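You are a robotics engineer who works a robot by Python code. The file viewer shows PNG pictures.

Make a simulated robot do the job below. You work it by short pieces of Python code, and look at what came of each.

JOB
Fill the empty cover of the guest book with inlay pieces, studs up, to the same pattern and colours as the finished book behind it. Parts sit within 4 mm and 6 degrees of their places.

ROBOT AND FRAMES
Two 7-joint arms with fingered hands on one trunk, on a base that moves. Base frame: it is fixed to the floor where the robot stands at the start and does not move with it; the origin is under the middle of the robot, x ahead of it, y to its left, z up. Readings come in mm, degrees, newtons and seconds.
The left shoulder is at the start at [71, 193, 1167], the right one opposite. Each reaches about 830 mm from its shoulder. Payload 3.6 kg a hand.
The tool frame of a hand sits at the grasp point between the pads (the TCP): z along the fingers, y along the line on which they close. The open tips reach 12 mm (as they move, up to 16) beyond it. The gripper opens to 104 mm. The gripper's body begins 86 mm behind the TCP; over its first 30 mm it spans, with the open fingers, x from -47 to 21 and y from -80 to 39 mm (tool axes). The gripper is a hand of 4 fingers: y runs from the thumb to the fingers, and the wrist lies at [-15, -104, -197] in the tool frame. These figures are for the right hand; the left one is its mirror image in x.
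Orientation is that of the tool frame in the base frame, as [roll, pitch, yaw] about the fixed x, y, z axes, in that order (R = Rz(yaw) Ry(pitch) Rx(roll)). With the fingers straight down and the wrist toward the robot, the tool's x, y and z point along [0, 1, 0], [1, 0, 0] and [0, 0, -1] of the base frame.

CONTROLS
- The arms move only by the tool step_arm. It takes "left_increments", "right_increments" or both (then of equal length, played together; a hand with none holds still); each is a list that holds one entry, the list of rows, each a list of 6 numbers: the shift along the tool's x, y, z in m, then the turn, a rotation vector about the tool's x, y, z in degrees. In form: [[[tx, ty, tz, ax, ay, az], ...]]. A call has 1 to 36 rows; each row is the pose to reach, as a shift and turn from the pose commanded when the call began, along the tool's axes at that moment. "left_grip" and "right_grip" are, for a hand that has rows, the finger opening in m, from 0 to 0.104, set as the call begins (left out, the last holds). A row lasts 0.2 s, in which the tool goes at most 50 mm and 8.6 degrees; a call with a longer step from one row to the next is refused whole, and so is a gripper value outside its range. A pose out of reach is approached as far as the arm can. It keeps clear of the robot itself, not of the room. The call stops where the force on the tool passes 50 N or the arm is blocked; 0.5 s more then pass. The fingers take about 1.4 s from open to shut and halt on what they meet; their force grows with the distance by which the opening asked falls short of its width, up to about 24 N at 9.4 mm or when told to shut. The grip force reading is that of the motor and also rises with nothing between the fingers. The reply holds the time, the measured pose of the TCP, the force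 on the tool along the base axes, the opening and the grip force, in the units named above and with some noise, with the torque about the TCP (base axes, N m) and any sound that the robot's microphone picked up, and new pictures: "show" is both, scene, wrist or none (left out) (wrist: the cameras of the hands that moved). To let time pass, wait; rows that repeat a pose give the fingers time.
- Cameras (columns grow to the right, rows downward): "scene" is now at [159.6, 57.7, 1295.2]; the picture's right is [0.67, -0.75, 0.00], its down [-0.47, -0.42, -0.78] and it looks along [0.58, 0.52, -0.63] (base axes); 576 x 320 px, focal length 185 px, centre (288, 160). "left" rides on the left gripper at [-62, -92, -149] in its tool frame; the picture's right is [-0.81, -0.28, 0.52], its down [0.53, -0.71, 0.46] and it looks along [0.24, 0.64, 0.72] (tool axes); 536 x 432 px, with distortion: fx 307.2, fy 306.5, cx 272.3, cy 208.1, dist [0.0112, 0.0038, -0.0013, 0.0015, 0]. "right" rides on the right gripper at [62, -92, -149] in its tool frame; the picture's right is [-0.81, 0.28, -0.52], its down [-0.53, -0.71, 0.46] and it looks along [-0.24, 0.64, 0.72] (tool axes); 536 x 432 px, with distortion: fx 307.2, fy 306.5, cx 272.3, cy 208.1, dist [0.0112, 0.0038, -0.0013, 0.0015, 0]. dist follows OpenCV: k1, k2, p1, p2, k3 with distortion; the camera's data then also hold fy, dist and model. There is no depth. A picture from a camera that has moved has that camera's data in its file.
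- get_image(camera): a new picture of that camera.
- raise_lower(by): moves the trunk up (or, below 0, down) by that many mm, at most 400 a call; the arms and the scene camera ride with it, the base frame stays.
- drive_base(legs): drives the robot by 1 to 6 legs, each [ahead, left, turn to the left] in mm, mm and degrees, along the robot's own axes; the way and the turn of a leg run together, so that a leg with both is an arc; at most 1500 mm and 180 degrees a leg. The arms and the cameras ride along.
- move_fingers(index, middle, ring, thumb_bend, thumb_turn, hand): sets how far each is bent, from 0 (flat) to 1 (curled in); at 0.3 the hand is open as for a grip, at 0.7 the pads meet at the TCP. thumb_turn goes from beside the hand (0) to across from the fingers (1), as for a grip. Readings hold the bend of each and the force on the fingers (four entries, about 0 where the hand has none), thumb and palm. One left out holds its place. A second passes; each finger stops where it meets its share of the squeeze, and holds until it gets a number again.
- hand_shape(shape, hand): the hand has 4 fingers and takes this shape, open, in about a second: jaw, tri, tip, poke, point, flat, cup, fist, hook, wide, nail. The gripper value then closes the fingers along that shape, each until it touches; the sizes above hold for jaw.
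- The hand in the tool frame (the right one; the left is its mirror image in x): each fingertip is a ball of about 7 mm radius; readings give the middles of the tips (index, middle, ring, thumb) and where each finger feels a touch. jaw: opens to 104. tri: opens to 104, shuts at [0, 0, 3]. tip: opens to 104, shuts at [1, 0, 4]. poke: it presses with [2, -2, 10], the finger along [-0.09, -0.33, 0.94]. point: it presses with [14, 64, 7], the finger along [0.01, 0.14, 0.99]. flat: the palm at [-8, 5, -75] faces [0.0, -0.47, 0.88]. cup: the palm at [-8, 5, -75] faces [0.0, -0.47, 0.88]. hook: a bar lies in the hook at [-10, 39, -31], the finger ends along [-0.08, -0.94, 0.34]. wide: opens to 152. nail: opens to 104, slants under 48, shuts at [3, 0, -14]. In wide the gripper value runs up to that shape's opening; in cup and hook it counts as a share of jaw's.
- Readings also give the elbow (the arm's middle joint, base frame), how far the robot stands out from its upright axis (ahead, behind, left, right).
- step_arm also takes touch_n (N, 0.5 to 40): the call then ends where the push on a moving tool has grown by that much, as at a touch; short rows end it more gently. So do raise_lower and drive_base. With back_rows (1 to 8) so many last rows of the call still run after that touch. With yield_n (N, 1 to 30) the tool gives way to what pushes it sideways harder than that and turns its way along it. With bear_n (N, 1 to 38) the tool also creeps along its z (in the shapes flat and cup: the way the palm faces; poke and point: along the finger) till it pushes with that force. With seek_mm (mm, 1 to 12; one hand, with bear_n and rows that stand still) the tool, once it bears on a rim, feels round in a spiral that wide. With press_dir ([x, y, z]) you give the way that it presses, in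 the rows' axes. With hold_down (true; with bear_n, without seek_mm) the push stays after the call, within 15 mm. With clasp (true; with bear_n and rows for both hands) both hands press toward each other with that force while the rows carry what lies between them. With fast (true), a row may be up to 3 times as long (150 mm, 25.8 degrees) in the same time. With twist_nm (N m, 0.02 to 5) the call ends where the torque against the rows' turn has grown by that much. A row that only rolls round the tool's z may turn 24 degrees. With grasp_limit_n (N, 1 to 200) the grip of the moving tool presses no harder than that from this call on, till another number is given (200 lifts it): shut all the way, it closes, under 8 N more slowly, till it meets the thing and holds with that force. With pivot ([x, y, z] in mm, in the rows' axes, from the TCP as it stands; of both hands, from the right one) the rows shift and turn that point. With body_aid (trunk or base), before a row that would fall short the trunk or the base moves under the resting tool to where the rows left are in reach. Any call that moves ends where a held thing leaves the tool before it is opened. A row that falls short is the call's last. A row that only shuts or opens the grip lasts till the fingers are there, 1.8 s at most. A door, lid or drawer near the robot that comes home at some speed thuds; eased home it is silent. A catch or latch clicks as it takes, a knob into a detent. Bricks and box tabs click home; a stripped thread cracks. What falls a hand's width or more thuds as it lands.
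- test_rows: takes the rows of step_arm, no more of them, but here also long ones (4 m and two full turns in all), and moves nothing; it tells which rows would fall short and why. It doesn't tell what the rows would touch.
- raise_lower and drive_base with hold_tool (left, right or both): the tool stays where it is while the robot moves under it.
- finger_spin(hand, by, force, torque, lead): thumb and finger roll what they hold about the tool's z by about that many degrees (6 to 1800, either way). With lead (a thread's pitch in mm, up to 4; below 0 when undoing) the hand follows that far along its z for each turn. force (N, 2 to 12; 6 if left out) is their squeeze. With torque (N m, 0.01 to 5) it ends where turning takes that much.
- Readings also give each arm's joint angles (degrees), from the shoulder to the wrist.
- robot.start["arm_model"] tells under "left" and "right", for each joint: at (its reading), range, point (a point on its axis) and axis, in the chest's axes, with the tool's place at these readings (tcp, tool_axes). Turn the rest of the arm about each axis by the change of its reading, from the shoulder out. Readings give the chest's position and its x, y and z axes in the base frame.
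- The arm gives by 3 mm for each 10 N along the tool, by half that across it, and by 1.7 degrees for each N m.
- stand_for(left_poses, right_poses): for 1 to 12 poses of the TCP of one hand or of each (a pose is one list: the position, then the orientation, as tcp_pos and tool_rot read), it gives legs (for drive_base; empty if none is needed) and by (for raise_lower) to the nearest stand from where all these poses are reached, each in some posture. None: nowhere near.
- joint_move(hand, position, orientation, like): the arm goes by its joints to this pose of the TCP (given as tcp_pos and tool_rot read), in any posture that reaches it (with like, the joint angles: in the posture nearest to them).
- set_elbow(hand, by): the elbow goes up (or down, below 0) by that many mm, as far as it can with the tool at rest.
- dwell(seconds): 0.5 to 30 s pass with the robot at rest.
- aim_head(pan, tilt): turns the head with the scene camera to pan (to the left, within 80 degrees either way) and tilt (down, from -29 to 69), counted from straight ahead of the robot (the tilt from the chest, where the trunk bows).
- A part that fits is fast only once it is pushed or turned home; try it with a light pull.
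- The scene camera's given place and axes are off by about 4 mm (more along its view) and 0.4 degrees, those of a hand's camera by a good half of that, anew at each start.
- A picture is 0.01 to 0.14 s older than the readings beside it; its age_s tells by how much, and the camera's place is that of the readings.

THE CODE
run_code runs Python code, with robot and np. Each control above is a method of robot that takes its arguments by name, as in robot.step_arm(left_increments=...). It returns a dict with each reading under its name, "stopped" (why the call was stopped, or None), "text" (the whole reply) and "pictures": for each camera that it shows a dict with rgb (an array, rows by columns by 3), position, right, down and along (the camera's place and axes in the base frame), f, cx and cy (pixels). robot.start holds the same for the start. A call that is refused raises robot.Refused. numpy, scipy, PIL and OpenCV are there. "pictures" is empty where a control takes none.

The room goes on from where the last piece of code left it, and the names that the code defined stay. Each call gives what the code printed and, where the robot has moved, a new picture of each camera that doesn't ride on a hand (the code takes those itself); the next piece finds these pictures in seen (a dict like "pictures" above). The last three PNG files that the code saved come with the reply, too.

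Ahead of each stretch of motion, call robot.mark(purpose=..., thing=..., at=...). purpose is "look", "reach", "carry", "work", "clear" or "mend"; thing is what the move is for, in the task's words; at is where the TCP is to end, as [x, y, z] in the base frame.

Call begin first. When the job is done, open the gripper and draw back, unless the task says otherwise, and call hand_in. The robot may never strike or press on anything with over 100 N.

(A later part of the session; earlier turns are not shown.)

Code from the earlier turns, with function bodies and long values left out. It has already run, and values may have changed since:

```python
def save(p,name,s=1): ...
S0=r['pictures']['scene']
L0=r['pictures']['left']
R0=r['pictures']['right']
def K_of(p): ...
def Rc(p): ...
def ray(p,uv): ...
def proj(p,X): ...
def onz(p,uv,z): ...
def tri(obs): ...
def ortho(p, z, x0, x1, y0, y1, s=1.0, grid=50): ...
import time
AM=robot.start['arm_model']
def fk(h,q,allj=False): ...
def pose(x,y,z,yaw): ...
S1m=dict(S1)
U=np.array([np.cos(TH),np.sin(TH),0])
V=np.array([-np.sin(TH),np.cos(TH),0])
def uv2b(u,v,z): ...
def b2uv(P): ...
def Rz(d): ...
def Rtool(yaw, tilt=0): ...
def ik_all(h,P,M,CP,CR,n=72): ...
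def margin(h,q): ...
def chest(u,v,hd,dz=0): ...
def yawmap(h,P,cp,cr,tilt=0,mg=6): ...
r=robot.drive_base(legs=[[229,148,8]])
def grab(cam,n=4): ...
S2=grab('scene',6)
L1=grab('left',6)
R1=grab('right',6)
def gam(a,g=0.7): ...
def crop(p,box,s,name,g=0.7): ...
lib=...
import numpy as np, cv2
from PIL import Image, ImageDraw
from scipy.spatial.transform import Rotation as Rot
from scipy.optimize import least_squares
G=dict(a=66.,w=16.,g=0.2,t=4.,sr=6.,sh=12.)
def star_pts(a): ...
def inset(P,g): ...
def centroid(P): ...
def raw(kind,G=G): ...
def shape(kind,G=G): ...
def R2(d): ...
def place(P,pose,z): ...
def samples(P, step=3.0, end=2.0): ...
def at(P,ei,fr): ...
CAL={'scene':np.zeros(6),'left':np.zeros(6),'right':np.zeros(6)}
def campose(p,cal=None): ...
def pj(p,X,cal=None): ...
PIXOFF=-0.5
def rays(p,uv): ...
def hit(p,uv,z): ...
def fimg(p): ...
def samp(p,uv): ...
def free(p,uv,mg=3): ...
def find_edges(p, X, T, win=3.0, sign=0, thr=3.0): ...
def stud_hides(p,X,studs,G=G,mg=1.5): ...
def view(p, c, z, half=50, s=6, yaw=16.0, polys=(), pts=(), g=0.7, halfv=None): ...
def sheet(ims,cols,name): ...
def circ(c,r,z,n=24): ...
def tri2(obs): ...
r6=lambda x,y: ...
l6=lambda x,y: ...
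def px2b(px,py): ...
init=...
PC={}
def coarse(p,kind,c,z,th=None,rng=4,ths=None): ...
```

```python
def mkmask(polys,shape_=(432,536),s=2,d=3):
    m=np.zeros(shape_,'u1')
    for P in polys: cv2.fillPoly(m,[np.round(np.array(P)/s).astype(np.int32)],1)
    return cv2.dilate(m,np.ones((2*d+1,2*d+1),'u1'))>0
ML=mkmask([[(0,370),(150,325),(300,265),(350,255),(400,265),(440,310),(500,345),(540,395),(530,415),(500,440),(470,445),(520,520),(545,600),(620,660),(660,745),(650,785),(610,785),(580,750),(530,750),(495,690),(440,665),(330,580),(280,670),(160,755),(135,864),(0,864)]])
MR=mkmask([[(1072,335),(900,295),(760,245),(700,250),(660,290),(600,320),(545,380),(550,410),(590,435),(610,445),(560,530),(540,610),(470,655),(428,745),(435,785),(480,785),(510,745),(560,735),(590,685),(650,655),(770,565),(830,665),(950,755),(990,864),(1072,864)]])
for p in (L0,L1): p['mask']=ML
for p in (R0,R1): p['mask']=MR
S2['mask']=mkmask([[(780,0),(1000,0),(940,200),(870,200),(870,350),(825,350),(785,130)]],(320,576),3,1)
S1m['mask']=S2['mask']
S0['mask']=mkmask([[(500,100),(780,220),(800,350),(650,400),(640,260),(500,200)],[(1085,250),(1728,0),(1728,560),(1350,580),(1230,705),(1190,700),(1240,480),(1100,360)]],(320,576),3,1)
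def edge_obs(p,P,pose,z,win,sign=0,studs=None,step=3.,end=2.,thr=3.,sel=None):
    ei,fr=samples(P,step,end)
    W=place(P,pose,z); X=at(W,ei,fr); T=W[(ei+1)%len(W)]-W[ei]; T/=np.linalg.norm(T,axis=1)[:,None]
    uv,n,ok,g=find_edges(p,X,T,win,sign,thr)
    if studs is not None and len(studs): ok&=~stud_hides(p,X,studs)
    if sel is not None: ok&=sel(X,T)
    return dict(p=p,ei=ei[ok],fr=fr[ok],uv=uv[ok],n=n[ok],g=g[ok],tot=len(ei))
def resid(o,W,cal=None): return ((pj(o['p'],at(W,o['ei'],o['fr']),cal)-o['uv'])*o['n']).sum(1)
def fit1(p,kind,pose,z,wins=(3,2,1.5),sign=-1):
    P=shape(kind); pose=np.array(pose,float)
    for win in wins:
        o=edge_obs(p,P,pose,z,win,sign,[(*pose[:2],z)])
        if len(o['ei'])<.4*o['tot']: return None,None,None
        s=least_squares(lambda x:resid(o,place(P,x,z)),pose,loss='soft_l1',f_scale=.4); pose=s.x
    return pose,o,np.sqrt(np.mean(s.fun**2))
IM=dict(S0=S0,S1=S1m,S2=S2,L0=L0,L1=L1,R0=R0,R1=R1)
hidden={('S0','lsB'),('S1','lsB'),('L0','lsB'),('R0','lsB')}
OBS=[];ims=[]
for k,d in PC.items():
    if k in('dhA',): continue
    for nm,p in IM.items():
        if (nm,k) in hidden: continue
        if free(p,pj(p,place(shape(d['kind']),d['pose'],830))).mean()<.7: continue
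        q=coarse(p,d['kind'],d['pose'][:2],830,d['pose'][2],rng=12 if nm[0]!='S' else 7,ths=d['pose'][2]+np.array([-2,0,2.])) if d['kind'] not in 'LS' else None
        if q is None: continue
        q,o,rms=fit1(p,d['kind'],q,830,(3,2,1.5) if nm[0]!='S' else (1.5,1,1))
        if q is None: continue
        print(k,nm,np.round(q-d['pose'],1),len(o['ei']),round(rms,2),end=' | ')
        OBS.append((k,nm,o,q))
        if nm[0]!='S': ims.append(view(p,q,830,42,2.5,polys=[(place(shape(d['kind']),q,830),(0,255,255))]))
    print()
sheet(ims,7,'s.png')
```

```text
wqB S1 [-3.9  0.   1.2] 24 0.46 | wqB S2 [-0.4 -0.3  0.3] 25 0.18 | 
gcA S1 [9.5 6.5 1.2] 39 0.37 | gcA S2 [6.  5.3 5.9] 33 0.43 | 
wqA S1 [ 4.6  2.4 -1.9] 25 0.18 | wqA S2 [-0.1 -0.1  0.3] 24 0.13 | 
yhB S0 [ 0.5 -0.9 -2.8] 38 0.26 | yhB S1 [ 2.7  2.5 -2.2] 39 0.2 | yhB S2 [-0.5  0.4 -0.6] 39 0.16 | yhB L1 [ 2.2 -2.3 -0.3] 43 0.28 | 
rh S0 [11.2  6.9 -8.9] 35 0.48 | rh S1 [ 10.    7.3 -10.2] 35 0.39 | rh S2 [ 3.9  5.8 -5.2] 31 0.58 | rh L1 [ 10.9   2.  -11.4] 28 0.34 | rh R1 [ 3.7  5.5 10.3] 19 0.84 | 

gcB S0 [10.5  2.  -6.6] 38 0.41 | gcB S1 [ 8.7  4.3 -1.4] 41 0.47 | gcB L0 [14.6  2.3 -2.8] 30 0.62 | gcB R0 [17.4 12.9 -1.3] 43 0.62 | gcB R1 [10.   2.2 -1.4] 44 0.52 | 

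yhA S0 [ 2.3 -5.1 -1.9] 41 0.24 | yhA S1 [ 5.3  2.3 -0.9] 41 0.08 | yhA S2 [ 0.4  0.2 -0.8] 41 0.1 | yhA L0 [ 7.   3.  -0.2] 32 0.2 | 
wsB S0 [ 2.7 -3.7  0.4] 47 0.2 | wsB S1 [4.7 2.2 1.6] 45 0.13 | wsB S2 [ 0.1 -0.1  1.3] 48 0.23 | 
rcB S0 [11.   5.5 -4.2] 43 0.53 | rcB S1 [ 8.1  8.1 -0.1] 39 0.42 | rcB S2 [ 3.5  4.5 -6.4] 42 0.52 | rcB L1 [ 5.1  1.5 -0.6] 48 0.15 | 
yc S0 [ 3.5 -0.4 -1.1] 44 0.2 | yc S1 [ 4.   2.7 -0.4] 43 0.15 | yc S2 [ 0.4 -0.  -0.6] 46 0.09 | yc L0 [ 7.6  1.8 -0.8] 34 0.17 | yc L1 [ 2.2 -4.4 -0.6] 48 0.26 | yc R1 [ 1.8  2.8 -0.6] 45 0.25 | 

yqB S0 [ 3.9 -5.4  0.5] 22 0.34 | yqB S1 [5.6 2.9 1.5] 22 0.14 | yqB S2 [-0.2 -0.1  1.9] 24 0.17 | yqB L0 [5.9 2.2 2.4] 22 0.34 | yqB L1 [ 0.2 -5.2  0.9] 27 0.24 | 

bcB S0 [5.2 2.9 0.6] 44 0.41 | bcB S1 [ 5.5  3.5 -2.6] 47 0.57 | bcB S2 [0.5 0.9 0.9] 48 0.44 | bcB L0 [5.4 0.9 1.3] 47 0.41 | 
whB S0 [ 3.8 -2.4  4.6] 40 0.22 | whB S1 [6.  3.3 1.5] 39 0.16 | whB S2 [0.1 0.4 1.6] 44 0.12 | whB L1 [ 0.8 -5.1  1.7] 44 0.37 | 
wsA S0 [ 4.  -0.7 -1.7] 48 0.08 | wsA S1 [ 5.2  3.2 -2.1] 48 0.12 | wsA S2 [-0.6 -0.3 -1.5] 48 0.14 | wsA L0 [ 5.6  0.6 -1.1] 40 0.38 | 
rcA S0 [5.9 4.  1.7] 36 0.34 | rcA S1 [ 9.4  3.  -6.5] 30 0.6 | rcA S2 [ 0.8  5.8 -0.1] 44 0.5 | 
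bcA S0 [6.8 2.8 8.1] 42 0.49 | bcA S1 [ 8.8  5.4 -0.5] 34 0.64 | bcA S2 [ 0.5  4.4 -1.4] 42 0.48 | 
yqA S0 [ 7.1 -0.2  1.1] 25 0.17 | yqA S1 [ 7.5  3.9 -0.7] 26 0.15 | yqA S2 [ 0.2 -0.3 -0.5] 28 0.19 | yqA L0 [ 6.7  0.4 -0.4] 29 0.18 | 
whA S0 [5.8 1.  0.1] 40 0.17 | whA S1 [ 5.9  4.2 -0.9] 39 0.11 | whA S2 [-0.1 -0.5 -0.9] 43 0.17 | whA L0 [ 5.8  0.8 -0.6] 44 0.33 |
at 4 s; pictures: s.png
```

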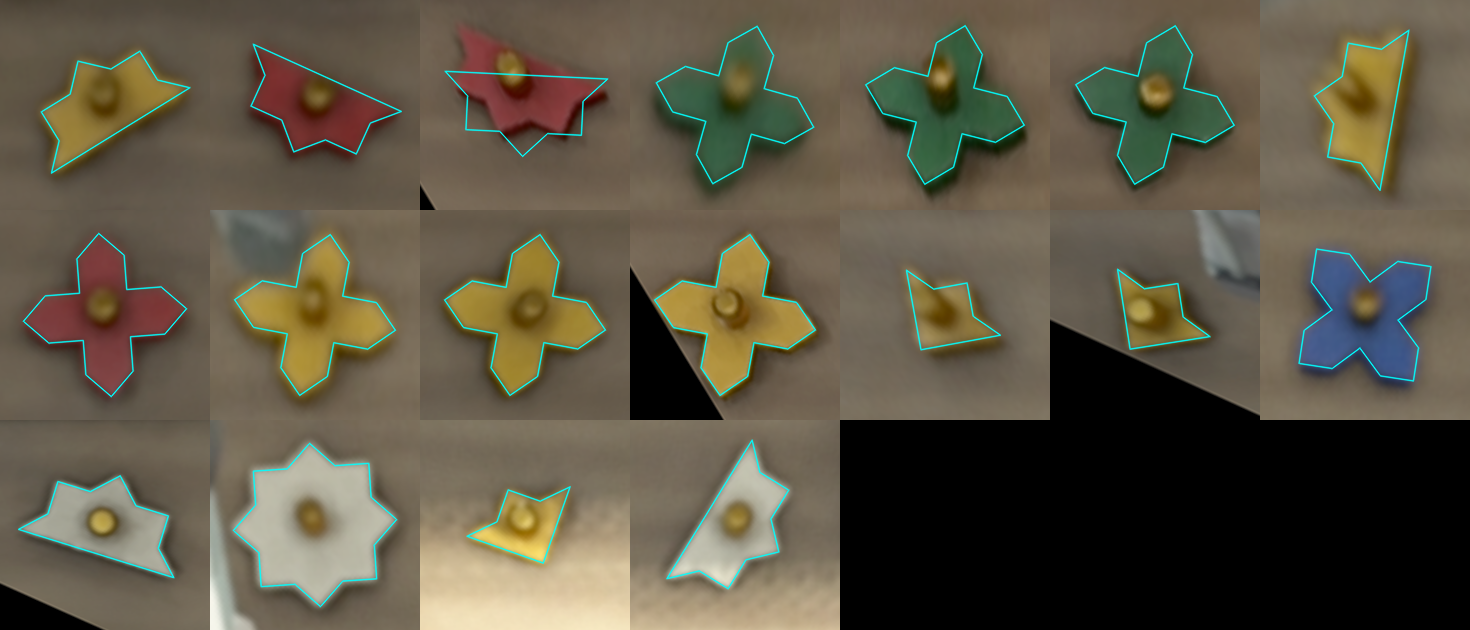

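```python
lib2=r'''
def find_edges(p,X,T,win=3.,sign=0,thr=3.,cin=None):
    uv=pj(p,X); t=pj(p,X+T*.5)-uv; t/=np.linalg.norm(t,axis=1)[:,None]
    n=np.c_[-t[:,1],t[:,0]]
    ts=np.arange(-win-.75,win+.76,.25)
    q=uv[:,None,None,:]+ts[None,:,None,None]*n[:,None,None,:]+np.array([-1,0,1.])[None,None,:,None]*t[:,None,None,:]
    I=samp(p,q).mean(2); D=I[:,4:]-I[:,:-4]; tt=ts[2:-2]
    if cin is None:
        g=np.linalg.norm(D,axis=2); sg=np.broadcast_to(sign,(len(X),))[:,None]
        g=np.where(sg*D.sum(2)<0,g*0.2,g)
    else:
        d=np.linalg.norm(I-cin,axis=2); g=np.clip(d[:,4:]-d[:,:-4],0,None)
    k=(g*np.exp(-.5*(tt/(1.5*win))**2)).argmax(1); ok=(k>0)&(k<len(tt)-1); k=np.clip(k,1,len(tt)-2); i=np.arange(len(X))
    gm=g[i,k][:,None]; wgt=np.clip(g-.6*gm,0,None)*(np.abs(tt[None]-tt[k][:,None])<=1.6)
    off=(wgt*tt).sum(1)/np.maximum(wgt.sum(1),1e-6)
    ok&=(gm[:,0]>thr)&free(p,uv)
    return uv+off[:,None]*n,n,ok,gm[:,0]
def topcol(p,P,pose,z,studs=None):
    ei,fr=samples(P,1.5,2.); X=place(at(inset(P,3.),ei,fr),pose,z); uv=pj(p,X); ok=free(p,uv)
    if studs is not None and len(studs): ok&=~stud_hides(p,X,studs)
    if ok.sum()<4: return None
    return np.median(samp(p,uv[ok]),0)
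def edge_obs(p,P,pose,z,win,sign=None,studs=None,step=3.,end=2.,thr=3.,sel=None):
    ei,fr=samples(P,step,end)
    W=place(P,pose,z); X=at(W,ei,fr); T=W[(ei+1)%len(W)]-W[ei]; T/=np.linalg.norm(T,axis=1)[:,None]
    cin=topcol(p,P,pose,z,studs) if sign is None else None
    uv,n,ok,g=find_edges(p,X,T,win,sign or 0,thr,cin)
    if studs is not None and len(studs): ok&=~stud_hides(p,X,studs)
    if sel is not None: ok&=sel(X,T)
    return dict(p=p,ei=ei[ok],fr=fr[ok],uv=uv[ok],n=n[ok],g=g[ok],tot=len(ei))
def resid(o,W,cal=None): return ((pj(o['p'],at(W,o['ei'],o['fr']),cal)-o['uv'])*o['n']).sum(1)
def fit1(p,kind,pose,z,wins=(3,2,1.5),sign=None,need=.3):
    P=shape(kind); pose=np.array(pose,float)
    for win in wins:
        o=edge_obs(p,P,pose,z,win,sign,[(*pose[:2],z)])
        if len(o['ei'])<need*o['tot']: return None,None,None
        s=least_squares(lambda x:resid(o,place(P,x,z)),pose,loss='soft_l1',f_scale=.4); pose=s.x
    return pose,o,np.sqrt(np.mean(s.fun**2))
def coarse(p,kind,c,z,th=None,rng=4,ths=None,st=1.):
    P=shape(kind); ei,fr=samples(P,2.,1.); Xi=at(inset(P,1.8),ei,fr); Xo=at(inset(P,-2.),ei,fr)
    per={'s':45,'c':90}.get(kind,360); best=(-1e9,None)
    if ths is None: ths=np.arange(0,per,3.) if th is None else th+np.arange(-4,4.1,1)
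    dd=np.array([(i,j) for i in np.arange(-rng,rng+.1,st) for j in np.arange(-rng,rng+.1,st)])
    for t in ths:
        A=place(Xi,(*c[:2],t),z)[None]+np.c_[dd,np.zeros(len(dd))][:,None];B=place(Xo,(*c[:2],t),z)[None]+np.c_[dd,np.zeros(len(dd))][:,None]
        ua=pj(p,A.reshape(-1,3));ub=pj(p,B.reshape(-1,3)); ok=(free(p,ua)&free(p,ub)).reshape(len(dd),-1)[...,None]
        a=samp(p,ua).reshape(len(dd),-1,3);b=samp(p,ub).reshape(len(dd),-1,3)
        nn=np.maximum(ok.sum(1,keepdims=True),1); ci=(a*ok).sum(1,keepdims=True)/nn
        sc=((np.minimum(np.linalg.norm(b-ci,axis=2),60)-np.minimum(np.linalg.norm(a-ci,axis=2),60))*ok[...,0]).sum(1)/np.maximum(nn[:,0,0],len(Xi)*.3); k=sc.argmax()
        if sc[k]>best[0]: best=(sc[k],np.array([*(np.array(c[:2])+dd[k]),t]))
    return best[1]
'''
open('lib2.py','w').write(lib2); exec(lib2)
OBS=[];ims=[]
for k,d in PC.items():
    q=coarse(S2,d['kind'],d['pose'],830,rng=5,ths=d['pose'][2]+(np.arange(-12,13,2.) if d['kind'] not in 'LS' else np.arange(-2,2.1,.5)))
    q,o,rms=fit1(S2,d['kind'],q,830,(1.2,1,1)); d['pose']=q
    print(k,np.round(q,1),end=': ')
    for nm,p in IM.items():
        if (nm,k) in hidden: continue
        if free(p,pj(p,place(shape(d['kind']),d['pose'],830))).mean()<.7: continue
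        c0=d['pose'][:2]+(np.array([5,2]) if nm in('S0','S1','L0','R0') else 0)+(np.array([5,5]) if nm=='R0' else 0)
        q=coarse(p,d['kind'],c0,830,rng=8,ths=d['pose'][2]+np.array([-1,0,1.]))
        q,o,rms=fit1(p,d['kind'],q,830,(3,2,1.5) if nm[0]!='S' else (1.2,1,1))
        if q is None: continue
        print(nm,np.round(q-d['pose'],1),round(rms,2),end=' | ')
        OBS.append((k,nm,o,q))
        if nm[0]!='S': ims.append(view(p,q,830,42,2.5,polys=[(place(shape(d['kind']),q,830),(0,255,255))]))
    print()
sheet(ims,7,'s.png')
```

```text
wqB [8.197e+02 8.669e+02 1.000e-01]: S1 [ 5.   0.3 -0.3] 0.23 | S2 [ 0. -0.  0.] 0.2 | 
gcA [733.9 808.5  69. ]: S1 [ 2.8  2.  -0.2] 0.19 | S2 [-0.   0.1 -0.1] 0.34 | 
wqA [648.2 807.8 129.3]: S1 [ 4.7  2.5 -2.2] 0.18 | S2 [-0. -0. -0.] 0.14 | 
dhA [696.2 693.5  35.3]: S0 [-6.1 -5.9 -0.3] 0.34 | S1 [-5.5 -4.7 -1.1] 0.24 | S2 [-1.   1.6 -6.9] 0.38 | L1 [1.6 0.2 0.6] 0.65 | 
yhB [719.5 618.6 317.3]: S0 [ 0.8 -1.2 -1.5] 0.24 | S1 [ 2.8  2.4 -1.3] 0.26 | S2 [-0.  0. -0.] 0.19 | L1 [ 2.7 -2.4  0.4] 0.32 | 
rh [750.  515.7  83.9]: S0 [ 3.  -0.2  1.4] 0.17 | S1 [ 2.9  1.3 -0.9] 0.18 | S2 [0.1 0.  0. ] 0.19 | L1 [ 3.7 -3.9 -1.7] 0.2 | R1 [ 3.8  4.4 -1.4] 0.37 | 
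lsA [862.2 447.7  16.2]: S0 [-2.2 -2.2  0.6] 0.47 | S1 [ 0.7 -0.8 -0.2] 0.58 | S2 [-0.1 -0.1 -0. ] 0.57 | L0 [13.3  2.6  1. ] 0.78 | L1 [ 9.4 -1.9  0.1] 0.82 | R1 [0.7 3.5 0.5] 0.52 | 
gcB [7.766e+02 3.318e+02 6.000e-01]: S0 [1.2 3.9 2.1] 0.38 | S1 [1.7 4.1 0.4] 0.37 | L0 [7.5 2.7 1.8] 0.35 | R0 [11.4 12.8  1.2] 0.37 | R1 [3.5 2.1 1.3] 0.29 | 
ssB [930.7 -70.8 106.7]: S2 [ 0.  0. -0.] 0.14 | 
yhA [563.2 784.2   5.2]: S0 [ 3.  -4.9 -0. ] 0.29 | S1 [ 5.1  2.1 -0.1] 0.13 | S2 [-0.  0.  0.] 0.12 | L0 [6.4 2.8 0.7] 0.28 | 
wsB [581.2 692.5   4.4]: S0 [ 2.6 -3.7 -0.9] 0.22 | S1 [4.6 2.3 0.2] 0.14 | S2 [-0.  0. -0.] 0.26 | 
rcB [647.5 594.4  19.5]: S0 [ 0.8 -0.4  3.1] 0.31 | S1 [3.3 2.9 1.7] 0.3 | S2 [-0.  0.  0.] 0.21 | L1 [ 1.3 -3.7  0.9] 0.22 | 
yc [662.8 462.8   5.5]: S0 [ 3.2 -0.4 -0.7] 0.19 | S1 [ 3.8  2.7 -0. ] 0.17 | S2 [-0. -0.  0.] 0.08 | L0 [ 7.2  1.7 -0.4] 0.22 | L1 [ 1.8 -4.4 -0.2] 0.31 | R1 [ 1.4  2.8 -0.2] 0.36 | 
lsB [726.6 261.1 -73.7]: S2 [-0.  0.  0.] 0.2 | R1 [-0.1  9.8  0.2] 0.39 | 
yqB [486.  759.8 295.2]: S0 [-4.1  0.5 16.9] 0.49 | S1 [5.6 3.2 0.3] 0.16 | S2 [-0.  -0.   0.1] 0.36 | L0 [5.7 2.6 2. ] 0.57 | L1 [ 0.2 -4.8 -0.9] 0.53 | 
ssA [539.  598.2 106.4]: S0 [ 3.4  2.  -0.5] 0.24 | S1 [ 5.8  0.8 -0.5] 0.2 | S2 [-0. -0. -0.] 0.39 | L1 [ 1.9 -8.9  0.2] 0.16 | 
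bcB [571.4 387.1  52.7]: S0 [4.1 1.4 0.1] 0.21 | S1 [4.5 3.5 0.7] 0.17 | S2 [ 0.  0. -0.] 0.2 | L0 [ 6.   1.4 -0.3] 0.19 | 
whB [481.5 600.7 268.7]: S0 [ 3.6 -2.8  3. ] 0.24 | S1 [ 5.9  2.9 -0.2] 0.18 | S2 [-0.  0. -0.] 0.15 | L1 [ 0.7 -5.5  0. ] 0.37 | 
wsA [482.  491.1  19.6]: S0 [ 4.7 -0.4 -0.3] 0.1 | S1 [ 5.8  3.5 -0.8] 0.12 | S2 [ 0. -0. -0.] 0.18 | L0 [6.2 0.9 0.2] 0.38 | 
rcA [389.4 717.7  79.7]: S0 [ 4.9 -2.8  1.3] 0.22 | S1 [6.5 4.  0.8] 0.27 | S2 [ 0. -0. -0.] 0.31 | 
bcA [391.9 592.2  28.9]: S0 [ 5.9 -2.1  0.9] 0.35 | S1 [7.2 3.8 0.7] 0.2 | S2 [ 0.  0. -0.] 0.24 | L0 [6.4 0.8 0.7] 0.17 | 
yqA [405.6 429.4 355.6]: S0 [ 6.9 -0.1  2.5] 0.17 | S1 [7.3 4.1 0.2] 0.18 | S2 [0.  0.  0.2] 0.41 | L0 [6.6 0.6 0.9] 0.3 | 
whA [461.9 336.1 164.1]: S0 [6.  1.5 0.9] 0.18 | S1 [ 6.   4.7 -0. ] 0.13 | S2 [ 0.  0. -0.] 0.25 | L0 [6.  1.4 0.3] 0.37 |
at 4 s; pictures: s.png
```

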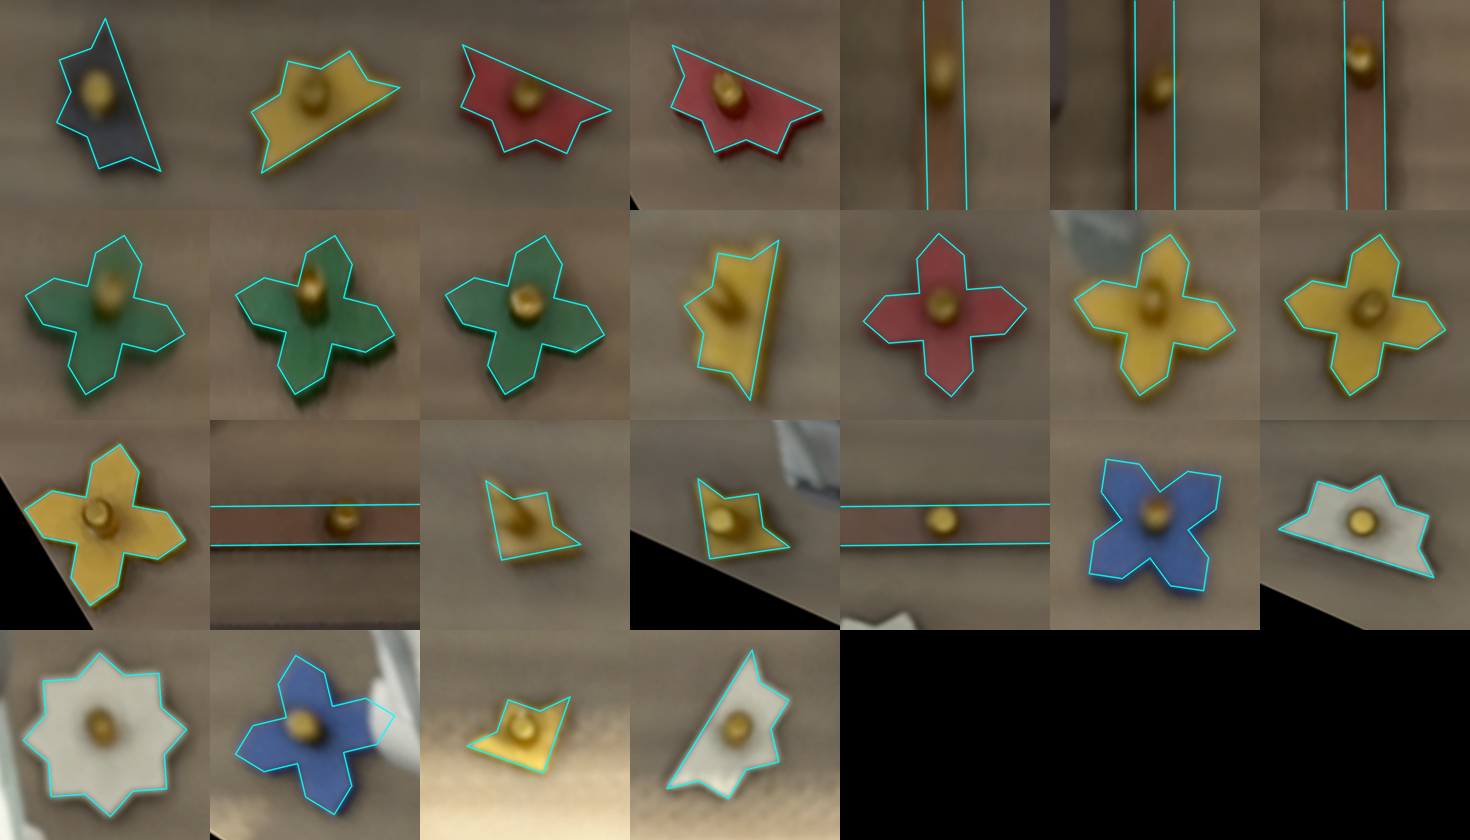

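```python
OB=[(k,nm,o,q) for k,nm,o,q in OBS if PC[k]['kind'] not in 'LS' and not(k=='dhA') and not (k=='yqB' and nm=='S0')]
keys=sorted({k for k,_,_,_ in OB}); names=list(IM)
def unpack(x):
    i=0
    def t(n):
        nonlocal i; i+=n; return x[i-n:i]
    return dict(z=t(1)[0],a=t(1)[0],cal={c:t(6) for c in CAL},base=t(3),bias={c:t(1)[0] for c in CAL},im={n:t(6) for n in names},ps={k:t(3) for k in keys})
def fun(x):
    u=unpack(x); g=dict(G,a=u['a']); sh={k:shape(k,g) for k in 'shqc'}; out=[]
    for k,nm,o,q in OB:
        W=place(sh[PC[k]['kind']],u['ps'][k],u['z'])
        if nm in('S0','S1','L0','R0'):
            W[:,:2]=(W[:,:2]-[600,400])@R2(u['base'][2]).T+[600,400]+u['base'][:2]
        c=o['p']['cam']; out.append((resid(o,W,u['cal'][c]+u['im'][nm])+u['bias'][c])/.6)
    out+= [u['cal']['scene']/[3,3,5,.3,.3,.3],u['cal']['left']/[1.7,1.7,2.7,.17,.17,.17],u['cal']['right']/[1.7,1.7,2.7,.17,.17,.17]]
    out+=[u['im'][n]/[.4,.4,.4,.1,.1,.1] for n in names]
    return np.concatenate(out)
x0=np.r_[832,66,np.zeros(18),5,2,0,0,0,0,np.zeros(6*len(names)),np.concatenate([PC[k]['pose'] for k in keys])]
t0=time.time(); s=least_squares(fun,x0,loss='soft_l1',x_scale='jac',max_nfev=25); u=unpack(s.x); sd=np.sqrt(np.diag(np.linalg.inv(s.jac.T@s.jac)))
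np.set_printoptions(precision=2,suppress=True,linewidth=170)
print(time.time()-t0,np.sqrt(np.mean(s.fun**2))*.6); print({k:v for k,v in u.items() if k!='ps'}); print(sd[:26])
```

```text
48.99669647216797 0.21797284011393636
{'z': np.float64(842.3556825353444), 'a': np.float64(64.39423618709044), 'cal': {'scene': array([-1.91,  0.38, -0.2 ,  0.59,  0.04, -0.15]), 'left': array([-0.33, -1.29, -0.88,  0.01,  0.  , -0.17]), 'right': array([-0.47,  0.4 ,  1.83, -0.01,  0.07,  0.02])}, 'base': array([1.33, 1.87, 0.11]), 'bias': {'scene': np.float64(0.1358367388480143), 'left': np.float64(0.23838781388406763), 'right': np.float64(0.15972650995769633)}, 'im': {'S0': array([-0.01, -0.04, -0.04, -0.03,  0.03,  0.01]), 'S1': array([-0.07,  0.07, -0.1 ,  0.05, -0.03, -0.04]), 'S2': array([ 0.05, -0.02,  0.14,  0.01,  0.01,  0.02]), 'L0': array([-0.02, -0.07,  0.02,  0.02, -0.04, -0.09]), 'L1': array([ 0.  ,  0.01, -0.04, -0.02,  0.04,  0.03]), 'R0': array([ 0.06, -0.03,  0.03,  0.  ,  0.04,  0.03]), 'R1': array([-0.09,  0.05,  0.  , -0.01, -0.02, -0.02])}}
[3.42 0.52 1.51 1.46 1.55 0.09 0.11 0.12 1.5  1.52 1.84 0.11 0.12 0.14 1.5  1.34 1.85 0.13 0.16 0.13 1.71 1.48 0.1  0.02 0.05 0.07]
at 4 s; pictures: none, as the robot has not moved
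```

```python
import os; print(os.cpu_count())
for c in CAL: CAL[c]=u['cal'][c].copy()
ZT=842.3; G['a']=64.4; G['w']=15.; 
oldS=dict(S2); 
for k,d in PC.items():
    if k in u['ps']: d['pose']=u['ps'][k].copy()
    else:
        uv=pj(S2,[*d['pose'][:2],830],np.zeros(6)); d['pose'][:2]=hit(S2,uv,ZT)[:2]
# book frame: x along the long side (to the right), y away from the robot
def layout(G=G):
    a,w=G['a'],G['w']; ch=centroid(raw('h',G))[1]; cq=centroid(raw('q',G))[0]; L={}
    L['stripN']=('L',(0,-a-w/2,0),'b');L['stripF']=('L',(0,a+w/2,180),'b');L['stripL']=('S',(-1.5*a-w/2,0,-90),'b');L['stripR']=('S',(1.5*a+w/2,0,90),'b')
    L['qNL']=('q',(-1.5*a+cq,-a+cq,0),'y');L['qNR']=('q',(1.5*a-cq,-a+cq,90),'w');L['qFR']=('q',(1.5*a-cq,a-cq,180),'y');L['qFL']=('q',(-1.5*a+cq,a-cq,270),'w')
    L['hNL']=('h',(-a/2,-a+ch,0),'w');L['hNR']=('h',(a/2,-a+ch,0),'y');L['hFL']=('h',(-a/2,a-ch,180),'y');L['hFR']=('h',(a/2,a-ch,180),'w')
    L['hL']=('h',(-1.5*a+ch,0,-90),'d');L['hR']=('h',(1.5*a-ch,0,90),'d')
    L['sL']=('s',(-a/2,0,0),'w');L['sR']=('s',(a/2,0,0),'w')
    for n,x,y,c in (('cNL',-1,-1,'u'),('cNM',0,-1,'g'),('cNR',1,-1,'r'),('cFL',-1,1,'r'),('cFM',0,1,'g'),('cFR',1,1,'u')): L[n]=('c',(x*a,y*a/2,0),c)
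    return L
def comp(B,q): return np.array([*(R2(B[2])@np.array(q[:2])+B[:2]),B[2]+q[2]])
def rel(B,q): return np.array([*(R2(-B[2])@(np.array(q[:2])-B[:2])),(q[2]-B[2]+180)%360-180])
def rect(x,y): return np.array([[-x,-y],[x,-y],[x,y],[-x,y]],float)
LAY=layout(); ZB=887.
SB=np.array([863.4,636.,16.5-90]); BK=np.array([*hit(S2,[945/3-.5,508/3-.5],ZB)[:2],16.3-90]); print(BK)
def bookpolys(B,z): return [(place(shape(k),comp(B,q),z),(0,255,255)) for k,q,c in LAY.values()]
ix,iy=1.5*G['a']+G['w'],G['a']+G['w']
sheet([view(p,SB,ZB,105,3,halfv=140,polys=bookpolys(SB,ZB)) for p in (R1,L1)]+[view(p,BK,ZB,105,3,halfv=140,polys=[(place(rect(ix,iy),BK,ZB),(0,255,255)),(place(rect(ix+15,iy+15),BK,ZB),(0,255,255))]) for p in (R1,S2,R0,L0)],2,'s.png')
```

```text
2
[587.39 178.45 -73.7 ]
at 4 s; pictures: s.png
```

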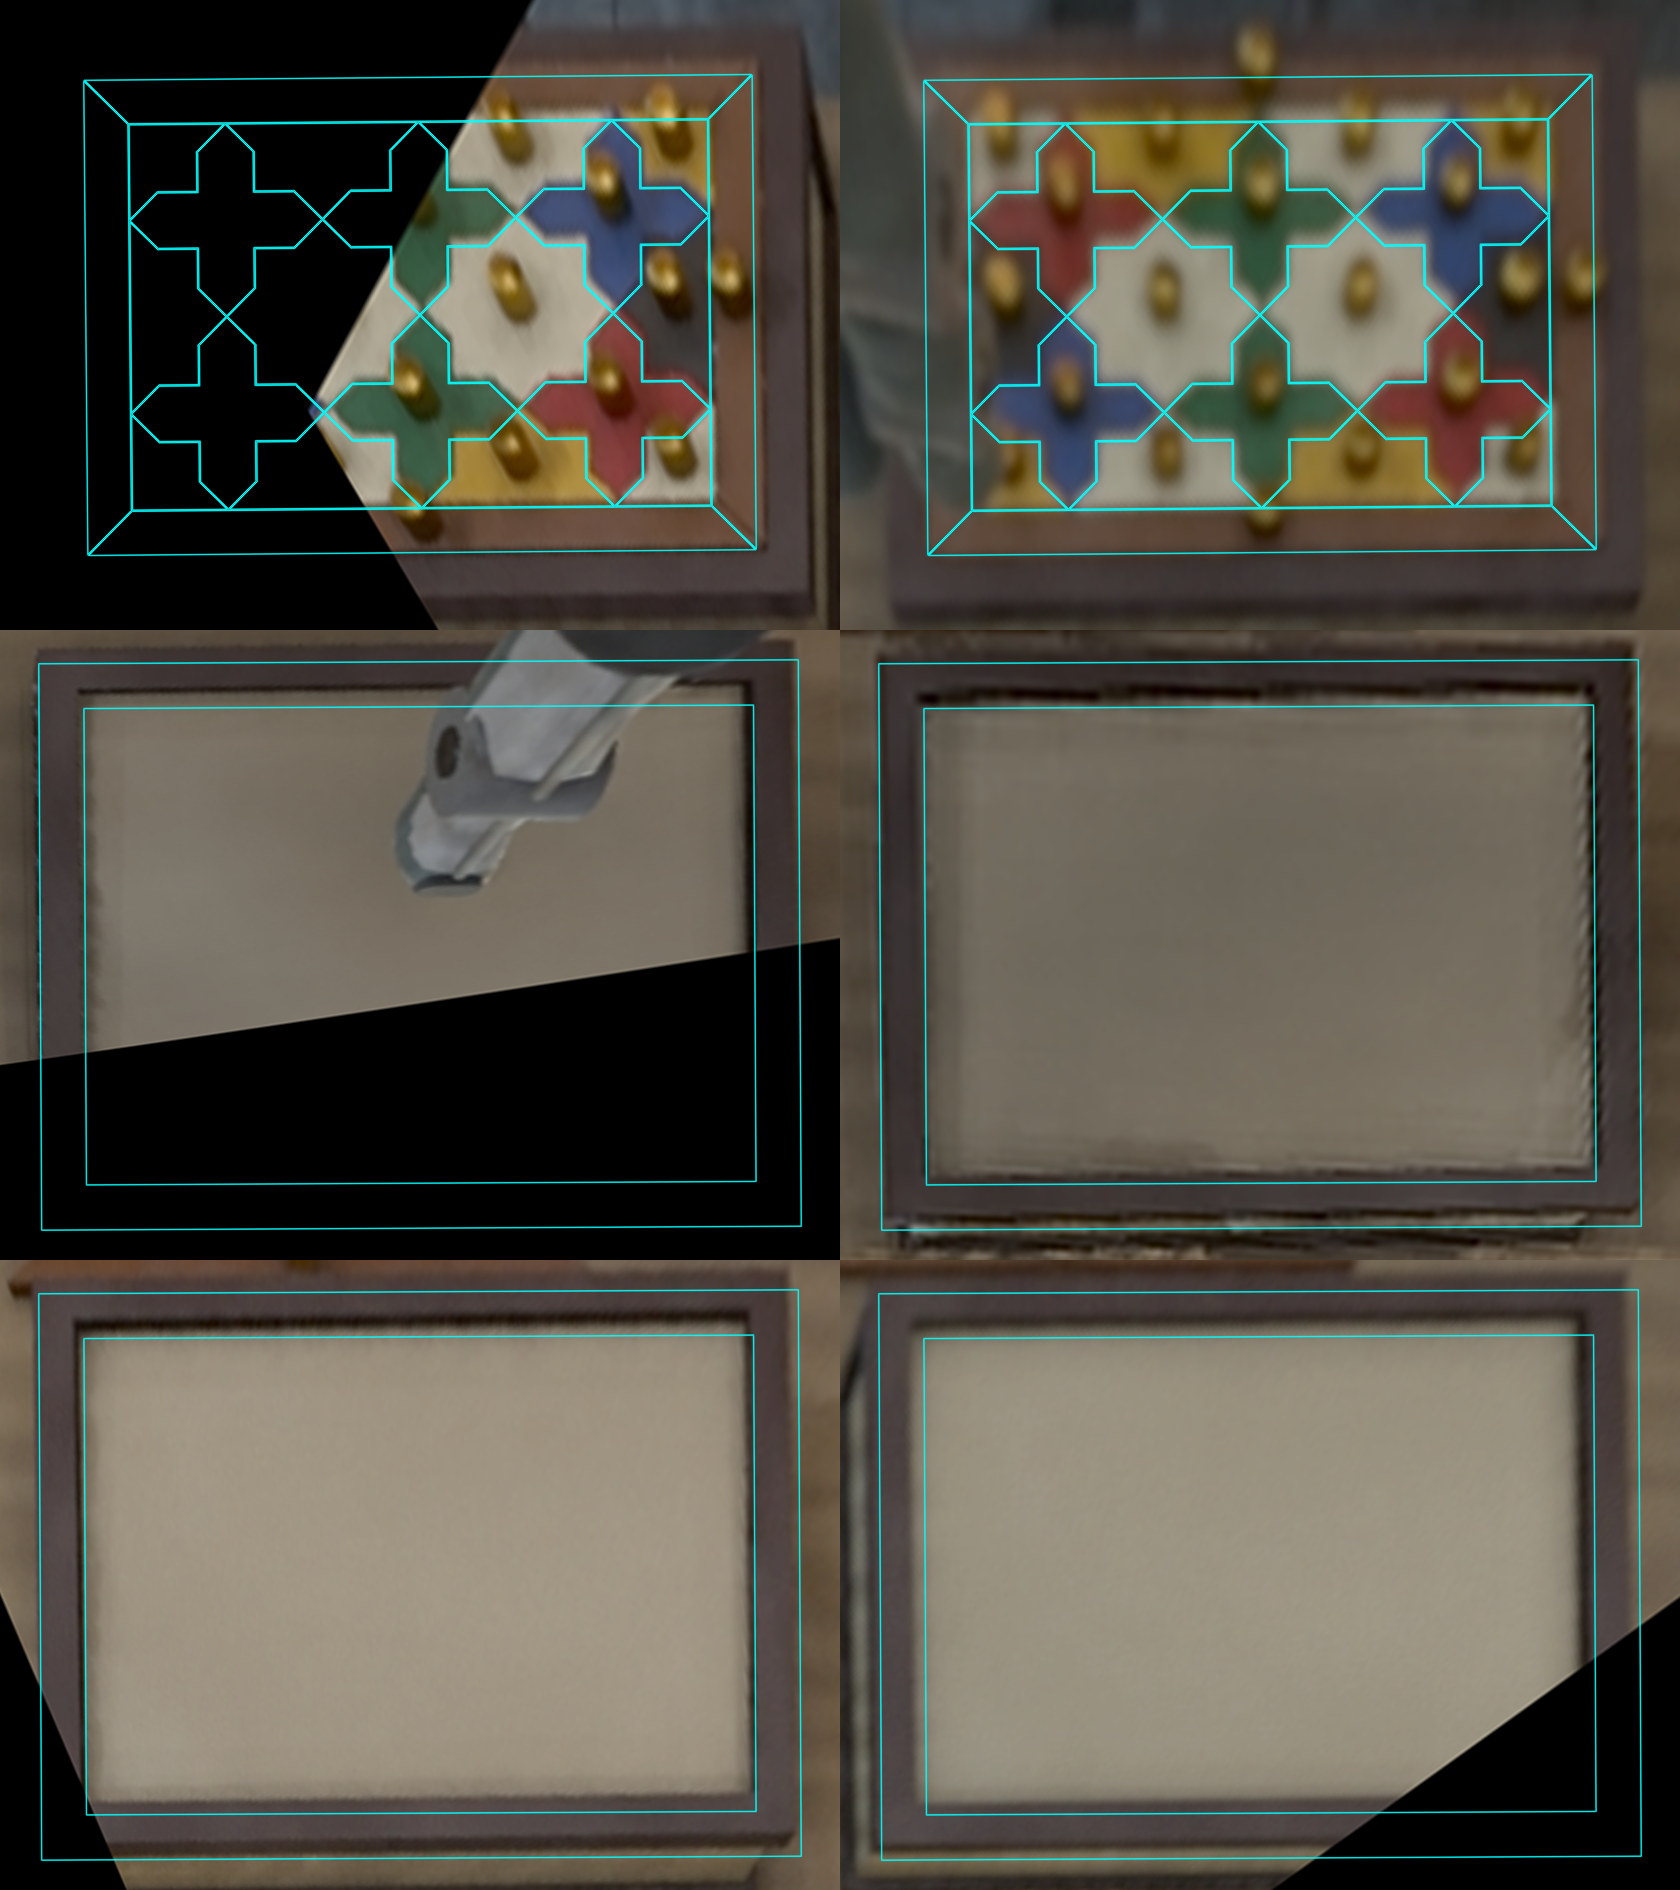

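```python
G['w']=16.; G['a']=64.4; LAY=layout()
BK=np.array([*(BK[:2]+5.4*U[:2]+1.8*V[:2]),16.5-90])
lib3=r'''
LAST={'r':None}; LOG=[]
def note(r):
    if 'left_tcp_pos' in r: LAST['r']=r
    return r
def tcp(h,r=None):
    r=r or LAST['r']; return np.array(r[h+'_tcp_pos'],float),Rot.from_euler('xyz',r[h+'_tool_rot'],degrees=True).as_matrix()
def yaw_of(M): return np.degrees(np.arctan2(-M[0,0],M[1,0]))
CMD={}
def show(h,r=None,fing=True):
    r=r or LAST['r']; P,M=tcp(h,r)
    e=Rot.from_matrix(M@CMD[h][1].T).as_rotvec(degrees=True)
    print(h,'t',r['clock'],'stop',r['stopped'],'pos',P,'yaw %.1f'%yaw_of(M),'err',P-CMD[h][0],e,'F',r[h+'_force'],'open',r[h+'_opening'],'grip',r[h+'_gripper_force'])
    if fing: print('   q',r[h+'_joint angles'],'elbow',r[h+'_elbow'],'ff',r[h+'_finger forces'],'tips',r[h+'_fingertips'])
    for ln in r['text'].split('\n'):
        if not (ln.startswith(('left_','right_','clock','trunk','robot x','stands','chest','head'))): print('   >>',ln)
def curve(P0,M0,way,v=42.,w=7.6,blend=40.,ease=True,yaws=None):
    # way: list of (P, M); corners are rounded; the turn is spread over the legs
    Ps=[np.array(P0,float)]+[np.array(p,float) for p,_ in way]; Ms=[M0]+[m for _,m in way]
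    pts=[];rot=[]
    for i in range(len(way)):
        f=np.linspace(0,1,200,endpoint=False)
        pts.append(Ps[i]+(Ps[i+1]-Ps[i])*f[:,None])
        rv=Rot.from_matrix(Ms[i+1]@Ms[i].T).as_rotvec()
        rot.append((Rot.from_rotvec(f[:,None]*rv)*Rot.from_matrix(Ms[i])).as_quat())
    pts=np.vstack(pts+[Ps[-1][None]]); q=np.vstack(rot+[Rot.from_matrix(Ms[-1]).as_quat()[None]])
    for i in range(1,len(q)):
        if q[i]@q[i-1]<0: q[i]*=-1
    def cost(pts,q):
        d=np.linalg.norm(np.diff(pts,axis=0),axis=1)/v; a=np.degrees(2*np.arccos(np.clip((q[1:]*q[:-1]).sum(1),-1,1)))/w
        return np.r_[0,np.cumsum(np.maximum(d,a)+1e-9)]
    s=cost(pts,q); n=600; si=np.linspace(0,s[-1],n)
    X=np.array([np.interp(si,s,c) for c in np.c_[pts,q].T]).T
    k=int(min(blend/v/s[-1]*n,n/4))
    if len(way)>1 and k>1:
        pad=np.vstack([2*X[0]-X[k:0:-1],X,2*X[-1]-X[-2:-k-2:-1]]); ker=np.hanning(2*k+1);ker/=ker.sum()
        X=np.array([np.convolve(c,ker,'valid') for c in pad.T]).T
    X[:,3:]/=np.linalg.norm(X[:,3:],axis=1)[:,None]
    s=cost(X[:,:3],X[:,3:]); L=s[-1]
    N=max(1,int(np.ceil(L)))
    while True:
        wt=np.ones(N)
        if ease and N>=3: wt=np.minimum(1,np.minimum((np.arange(N)+1)*.45,(N-np.arange(N))*.33))
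        if L/wt.sum()<=1 or N>=60: break
        N+=1
    f=np.cumsum(wt)/wt.sum()*L
    Y=np.array([np.interp(f,s,c) for c in X.T]).T
    return [(y[:3],Rot.from_quat(y[3:]).as_matrix()) for y in Y]
def rows_of(h,poses):
    P0,M0=CMD[h]
    return [[*(M0.T@(P-P0)/1000).tolist(),*Rot.from_matrix(M0.T@M).as_rotvec(degrees=True).tolist()] for P,M in poses]
def test(h,way,**k):
    ps=curve(*CMD[h],way,**k)
    if len(ps)>36: ps=[ps[i] for i in np.linspace(0,len(ps)-1,36).round().astype(int)]
    r=robot.test_rows(**{h+'_increments':[rows_of(h,ps)]}); print('test',len(ps),r['text']); return r
def run(h,poses,grip=None,quiet=False,**kw):
    for i in range(0,len(poses),36):
        ps=poses[i:i+36]; a={h+'_increments':[rows_of(h,ps)]}
        if grip is not None and i==0: a[h+'_grip']=grip/1000
        r=note(robot.step_arm(**a,**kw)); LOG.append((h,ps,kw,{k:v for k,v in r.items() if k!='pictures'}))
        P,M=tcp(h)
        if r['stopped'] or 'bear_n' in kw or 'yield_n' in kw or np.linalg.norm(P-ps[-1][0])>5:
            CMD[h]=(P,M)
            if r['stopped'] or i+36<len(poses): break
        else: CMD[h]=ps[-1]
    if not quiet: show(h)
    return r
def go(h,way,grip=None,v=42.,w=7.6,blend=40.,ease=True,hold=0,**kw):
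    ps=curve(*CMD[h],way,v,w,blend,ease); return run(h,ps+[ps[-1]]*hold,grip,**kw)
'''
open('lib3.py','w').write(lib3); exec(lib3)
note(r) if 'left_tcp_pos' in r else None
print(LAST['r'] is None, PC['ssB'],BK)
for h in AM: CMD[h]=tcp(h)
c=PC['ssB']['pose']; cp=np.array(LAST['r']['chest position']); cr=np.array(LAST['r']['chest axes']).T
print(yawmap('right',np.array([c[0],c[1],854]),cp,cr),yawmap('right',np.array([c[0],c[1],920]),cp,cr))
for n in ('stripL','stripR'):
    t=comp(BK,LAY[n][1]); print(n,t,yawmap('right',np.array([t[0],t[1],899]),cp,cr),yawmap('left',np.array([t[0],t[1],899]),cp,cr))
test('right',[((c[0],c[1],930),Rtool(0)),((c[0],c[1],852),Rtool(0))])
t=comp(BK,LAY['stripL'][1])
test('right',[((c[0],c[1],930),Rtool(0)),((c[0],c[1],852),Rtool(0)),((c[0],c[1],930),Rtool(0)),((t[0],t[1],930),Rtool(90)),((t[0],t[1],895),Rtool(90))])
```

```text
False {'kind': 'S', 'pose': array([926.35, -63.78, 106.7 ])} [592.08 181.66 -73.5 ]
....######0###....... ...#######0###.......
stripL [ 562.38  281.96 -163.5 ] ##########0########## #####.....o.#...#####
stripR [621.79  81.37  16.5 ] #######...o..######## ##########0##........
test 15 every row is in reach
right fingertips at the last pose, as now bent (base frame): [[983.0, -60.0, 848.0], [983.0, -77.0, 847.0], [983.0, -94.0, 851.0], [865.0, -65.0, 849.0]]
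test 29 every row is in reach
right fingertips at the last pose, as now bent (base frame): [[555.0, 339.0, 891.0], [572.0, 340.0, 890.0], [589.0, 340.0, 894.0], [561.0, 222.0, 892.0]]
at 4 s; pictures: scene
```

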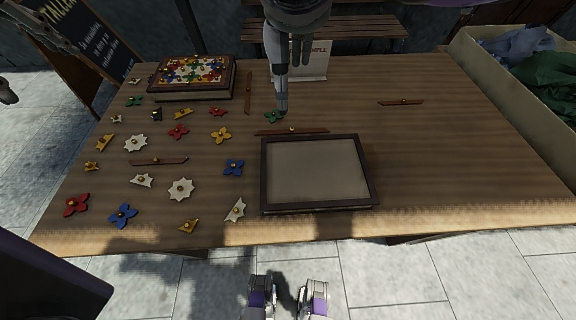

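```python
c=PC['ssB']['pose']
robot.mark(purpose='reach',thing='short border strip',at=[c[0],c[1],853])
note(robot.hand_shape(shape='tip',hand='right')); show('right')
R2a=grab('right',3); R2a['r']=LAST['r']
go('right',[((c[0]-25,c[1]+25,965),Rtool(0)),((c[0],c[1],915),Rtool(0))],grip=30)
R3=grab('right',4); R3['r']=LAST['r']; save(R3,'r.png',2); save(R2a,'l.png',2)
```

```text
right t 4.6 stop None pos [ 629.1  257.2 1076.7] yaw 8.2 err [-0.1 -0.3  0.3] [0. 0. 0.] F [-0.1, 0.1, -0.2] open 103.4 grip 0.0
   q [132.7, 18.5, -81.6, 122.5, -107.8, 102.0, -79.4] elbow [618.5, -48.9, 1249.7] ff [0.0, 0.0, 0.0, 0.1, 0.0, 0.1] tips [[0.8, 58.3, 2.9], [-8.9, -3.3, -42.7], [-24.9, -6.5, -51.1], [0.2, -59.4, 2.5]]
right t 7.9 stop None pos [924.5 -65.5 915.2] yaw -0.2 err [-1.85 -1.72  0.2 ] [ 0.   0.1 -0.2] F [1.1, 0.1, -0.4] open 29.0 grip 0.0
   q [112.7, 50.8, -91.3, 74.8, -115.5, 53.8, -138.6] elbow [562.7, -204.9, 1146.2] ff [0.0, 0.0, 0.0, 0.0, 0.0, 0.0] tips [[0.0, 21.2, 3.2], [-8.7, -3.1, -47.2], [-25.4, -7.5, -54.7], [0.3, -22.4, 2.5]]
   >> right joints allow a turn about the tool's z of: [90.0, -20.0]
at 8 s; pictures: scene, r.png, l.png
```

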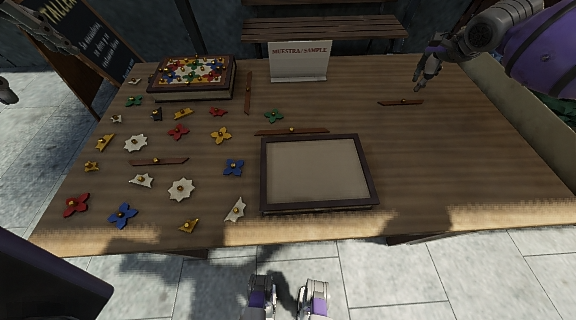

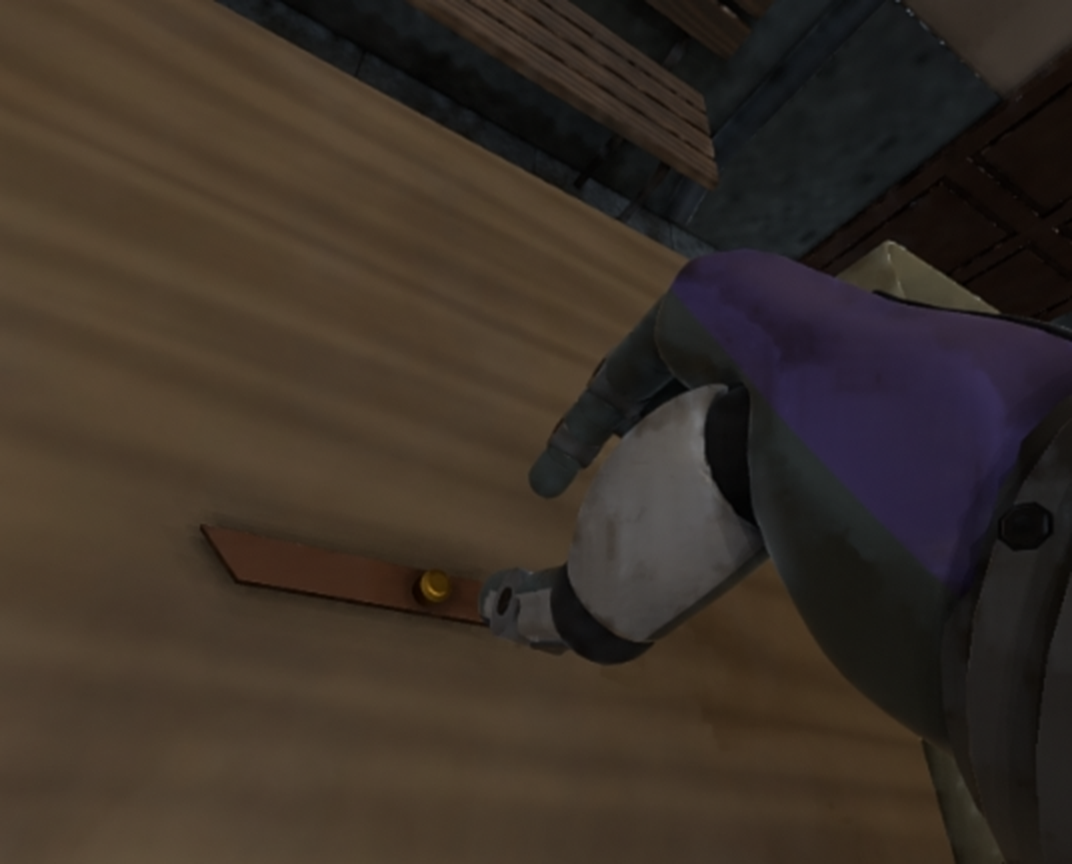

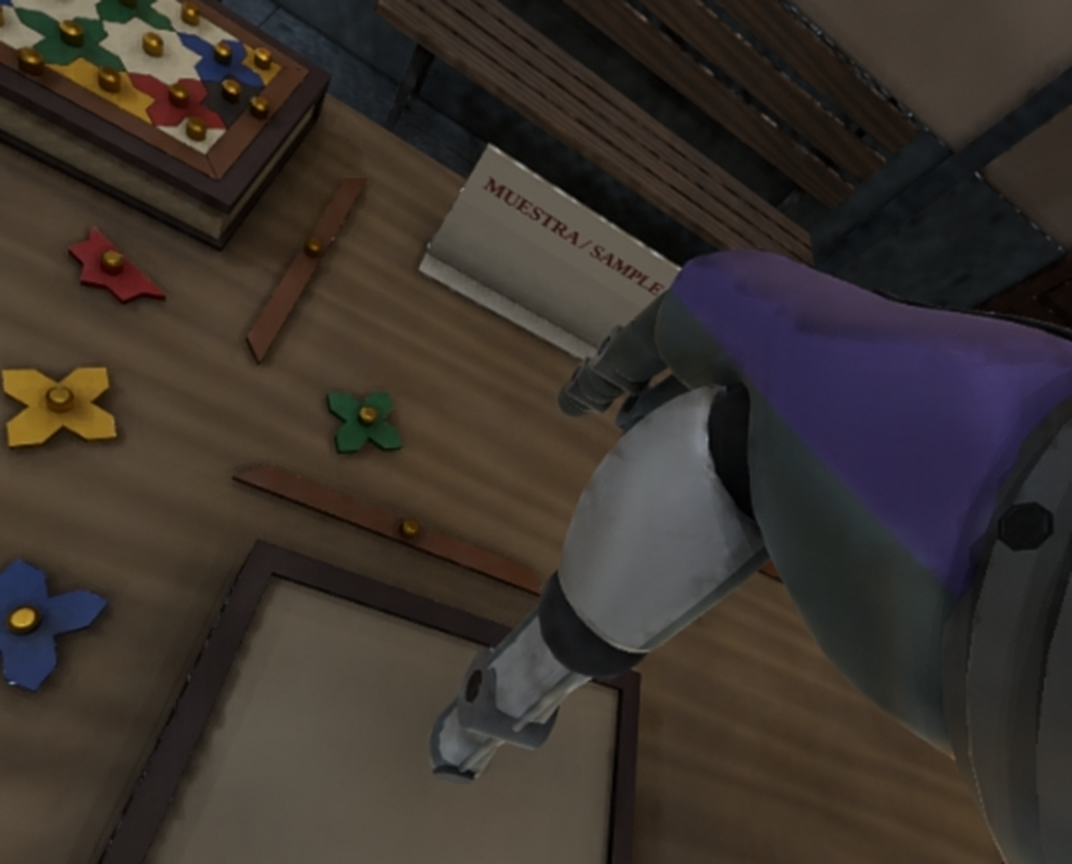

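```python
MR30=mkmask([[(1072,335),(900,295),(760,245),(700,250),(660,290),(600,360),(530,460),(525,490),(560,503),(575,490),(570,560),(500,565),(475,595),(485,635),(550,658),(600,668),(650,660),(670,635),(770,565),(830,665),(950,755),(990,864),(1072,864)]])
R3['mask']=MR30
q=coarse(R3,'S',PC['ssB']['pose'],ZT,rng=8,ths=PC['ssB']['pose'][2]+np.arange(-2,2.1,.5)); q,o,rms=fit1(R3,'S',q,ZT); print(q,rms)
def tipspx(p,h):
    P,M=tcp(h,p['r']); T=np.array(p['r'][h+'_fingertips'])[[0,3]]@M.T+P
    uv=pj(p,T); R,o=campose(p); return uv,7.2*p['f']/((T-o)@R[:,2])
def overlay(p,box,s,polys=(),circles=(),g=.7):
    im=np.array(crop(p,box,s,None,g))
    f=lambda uv:np.round(((np.array(uv)+.5-box[:2])*s-.5)*16).astype(np.int32)
    for P,col in polys: cv2.polylines(im,[f(pj(p,P))],True,col,1,cv2.LINE_AA,4)
    for uv,rr in circles: cv2.circle(im,tuple(f(uv).tolist()),int(rr*s*16),(255,0,255),1,cv2.LINE_AA,4)
    return Image.fromarray(im)
def piecepolys(kind,q,z,col=(0,255,255)): return [(place(shape(kind),q,z),col),(circ(q,G['sr'],z),(0,255,0)),(circ(q,G['sr'],z+G['sh']),(0,255,0))]
overlay(R3,(90,210,330,340),7,piecepolys('S',q,ZT),zip(*tipspx(R3,'right'))).save('r.png')
overlay(R3,(190,270,240,315),20).save('l.png')
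```

```text
[923.1  -60.51 106.82] 0.35614609772270367
at 8 s; pictures: r.png, l.png
```

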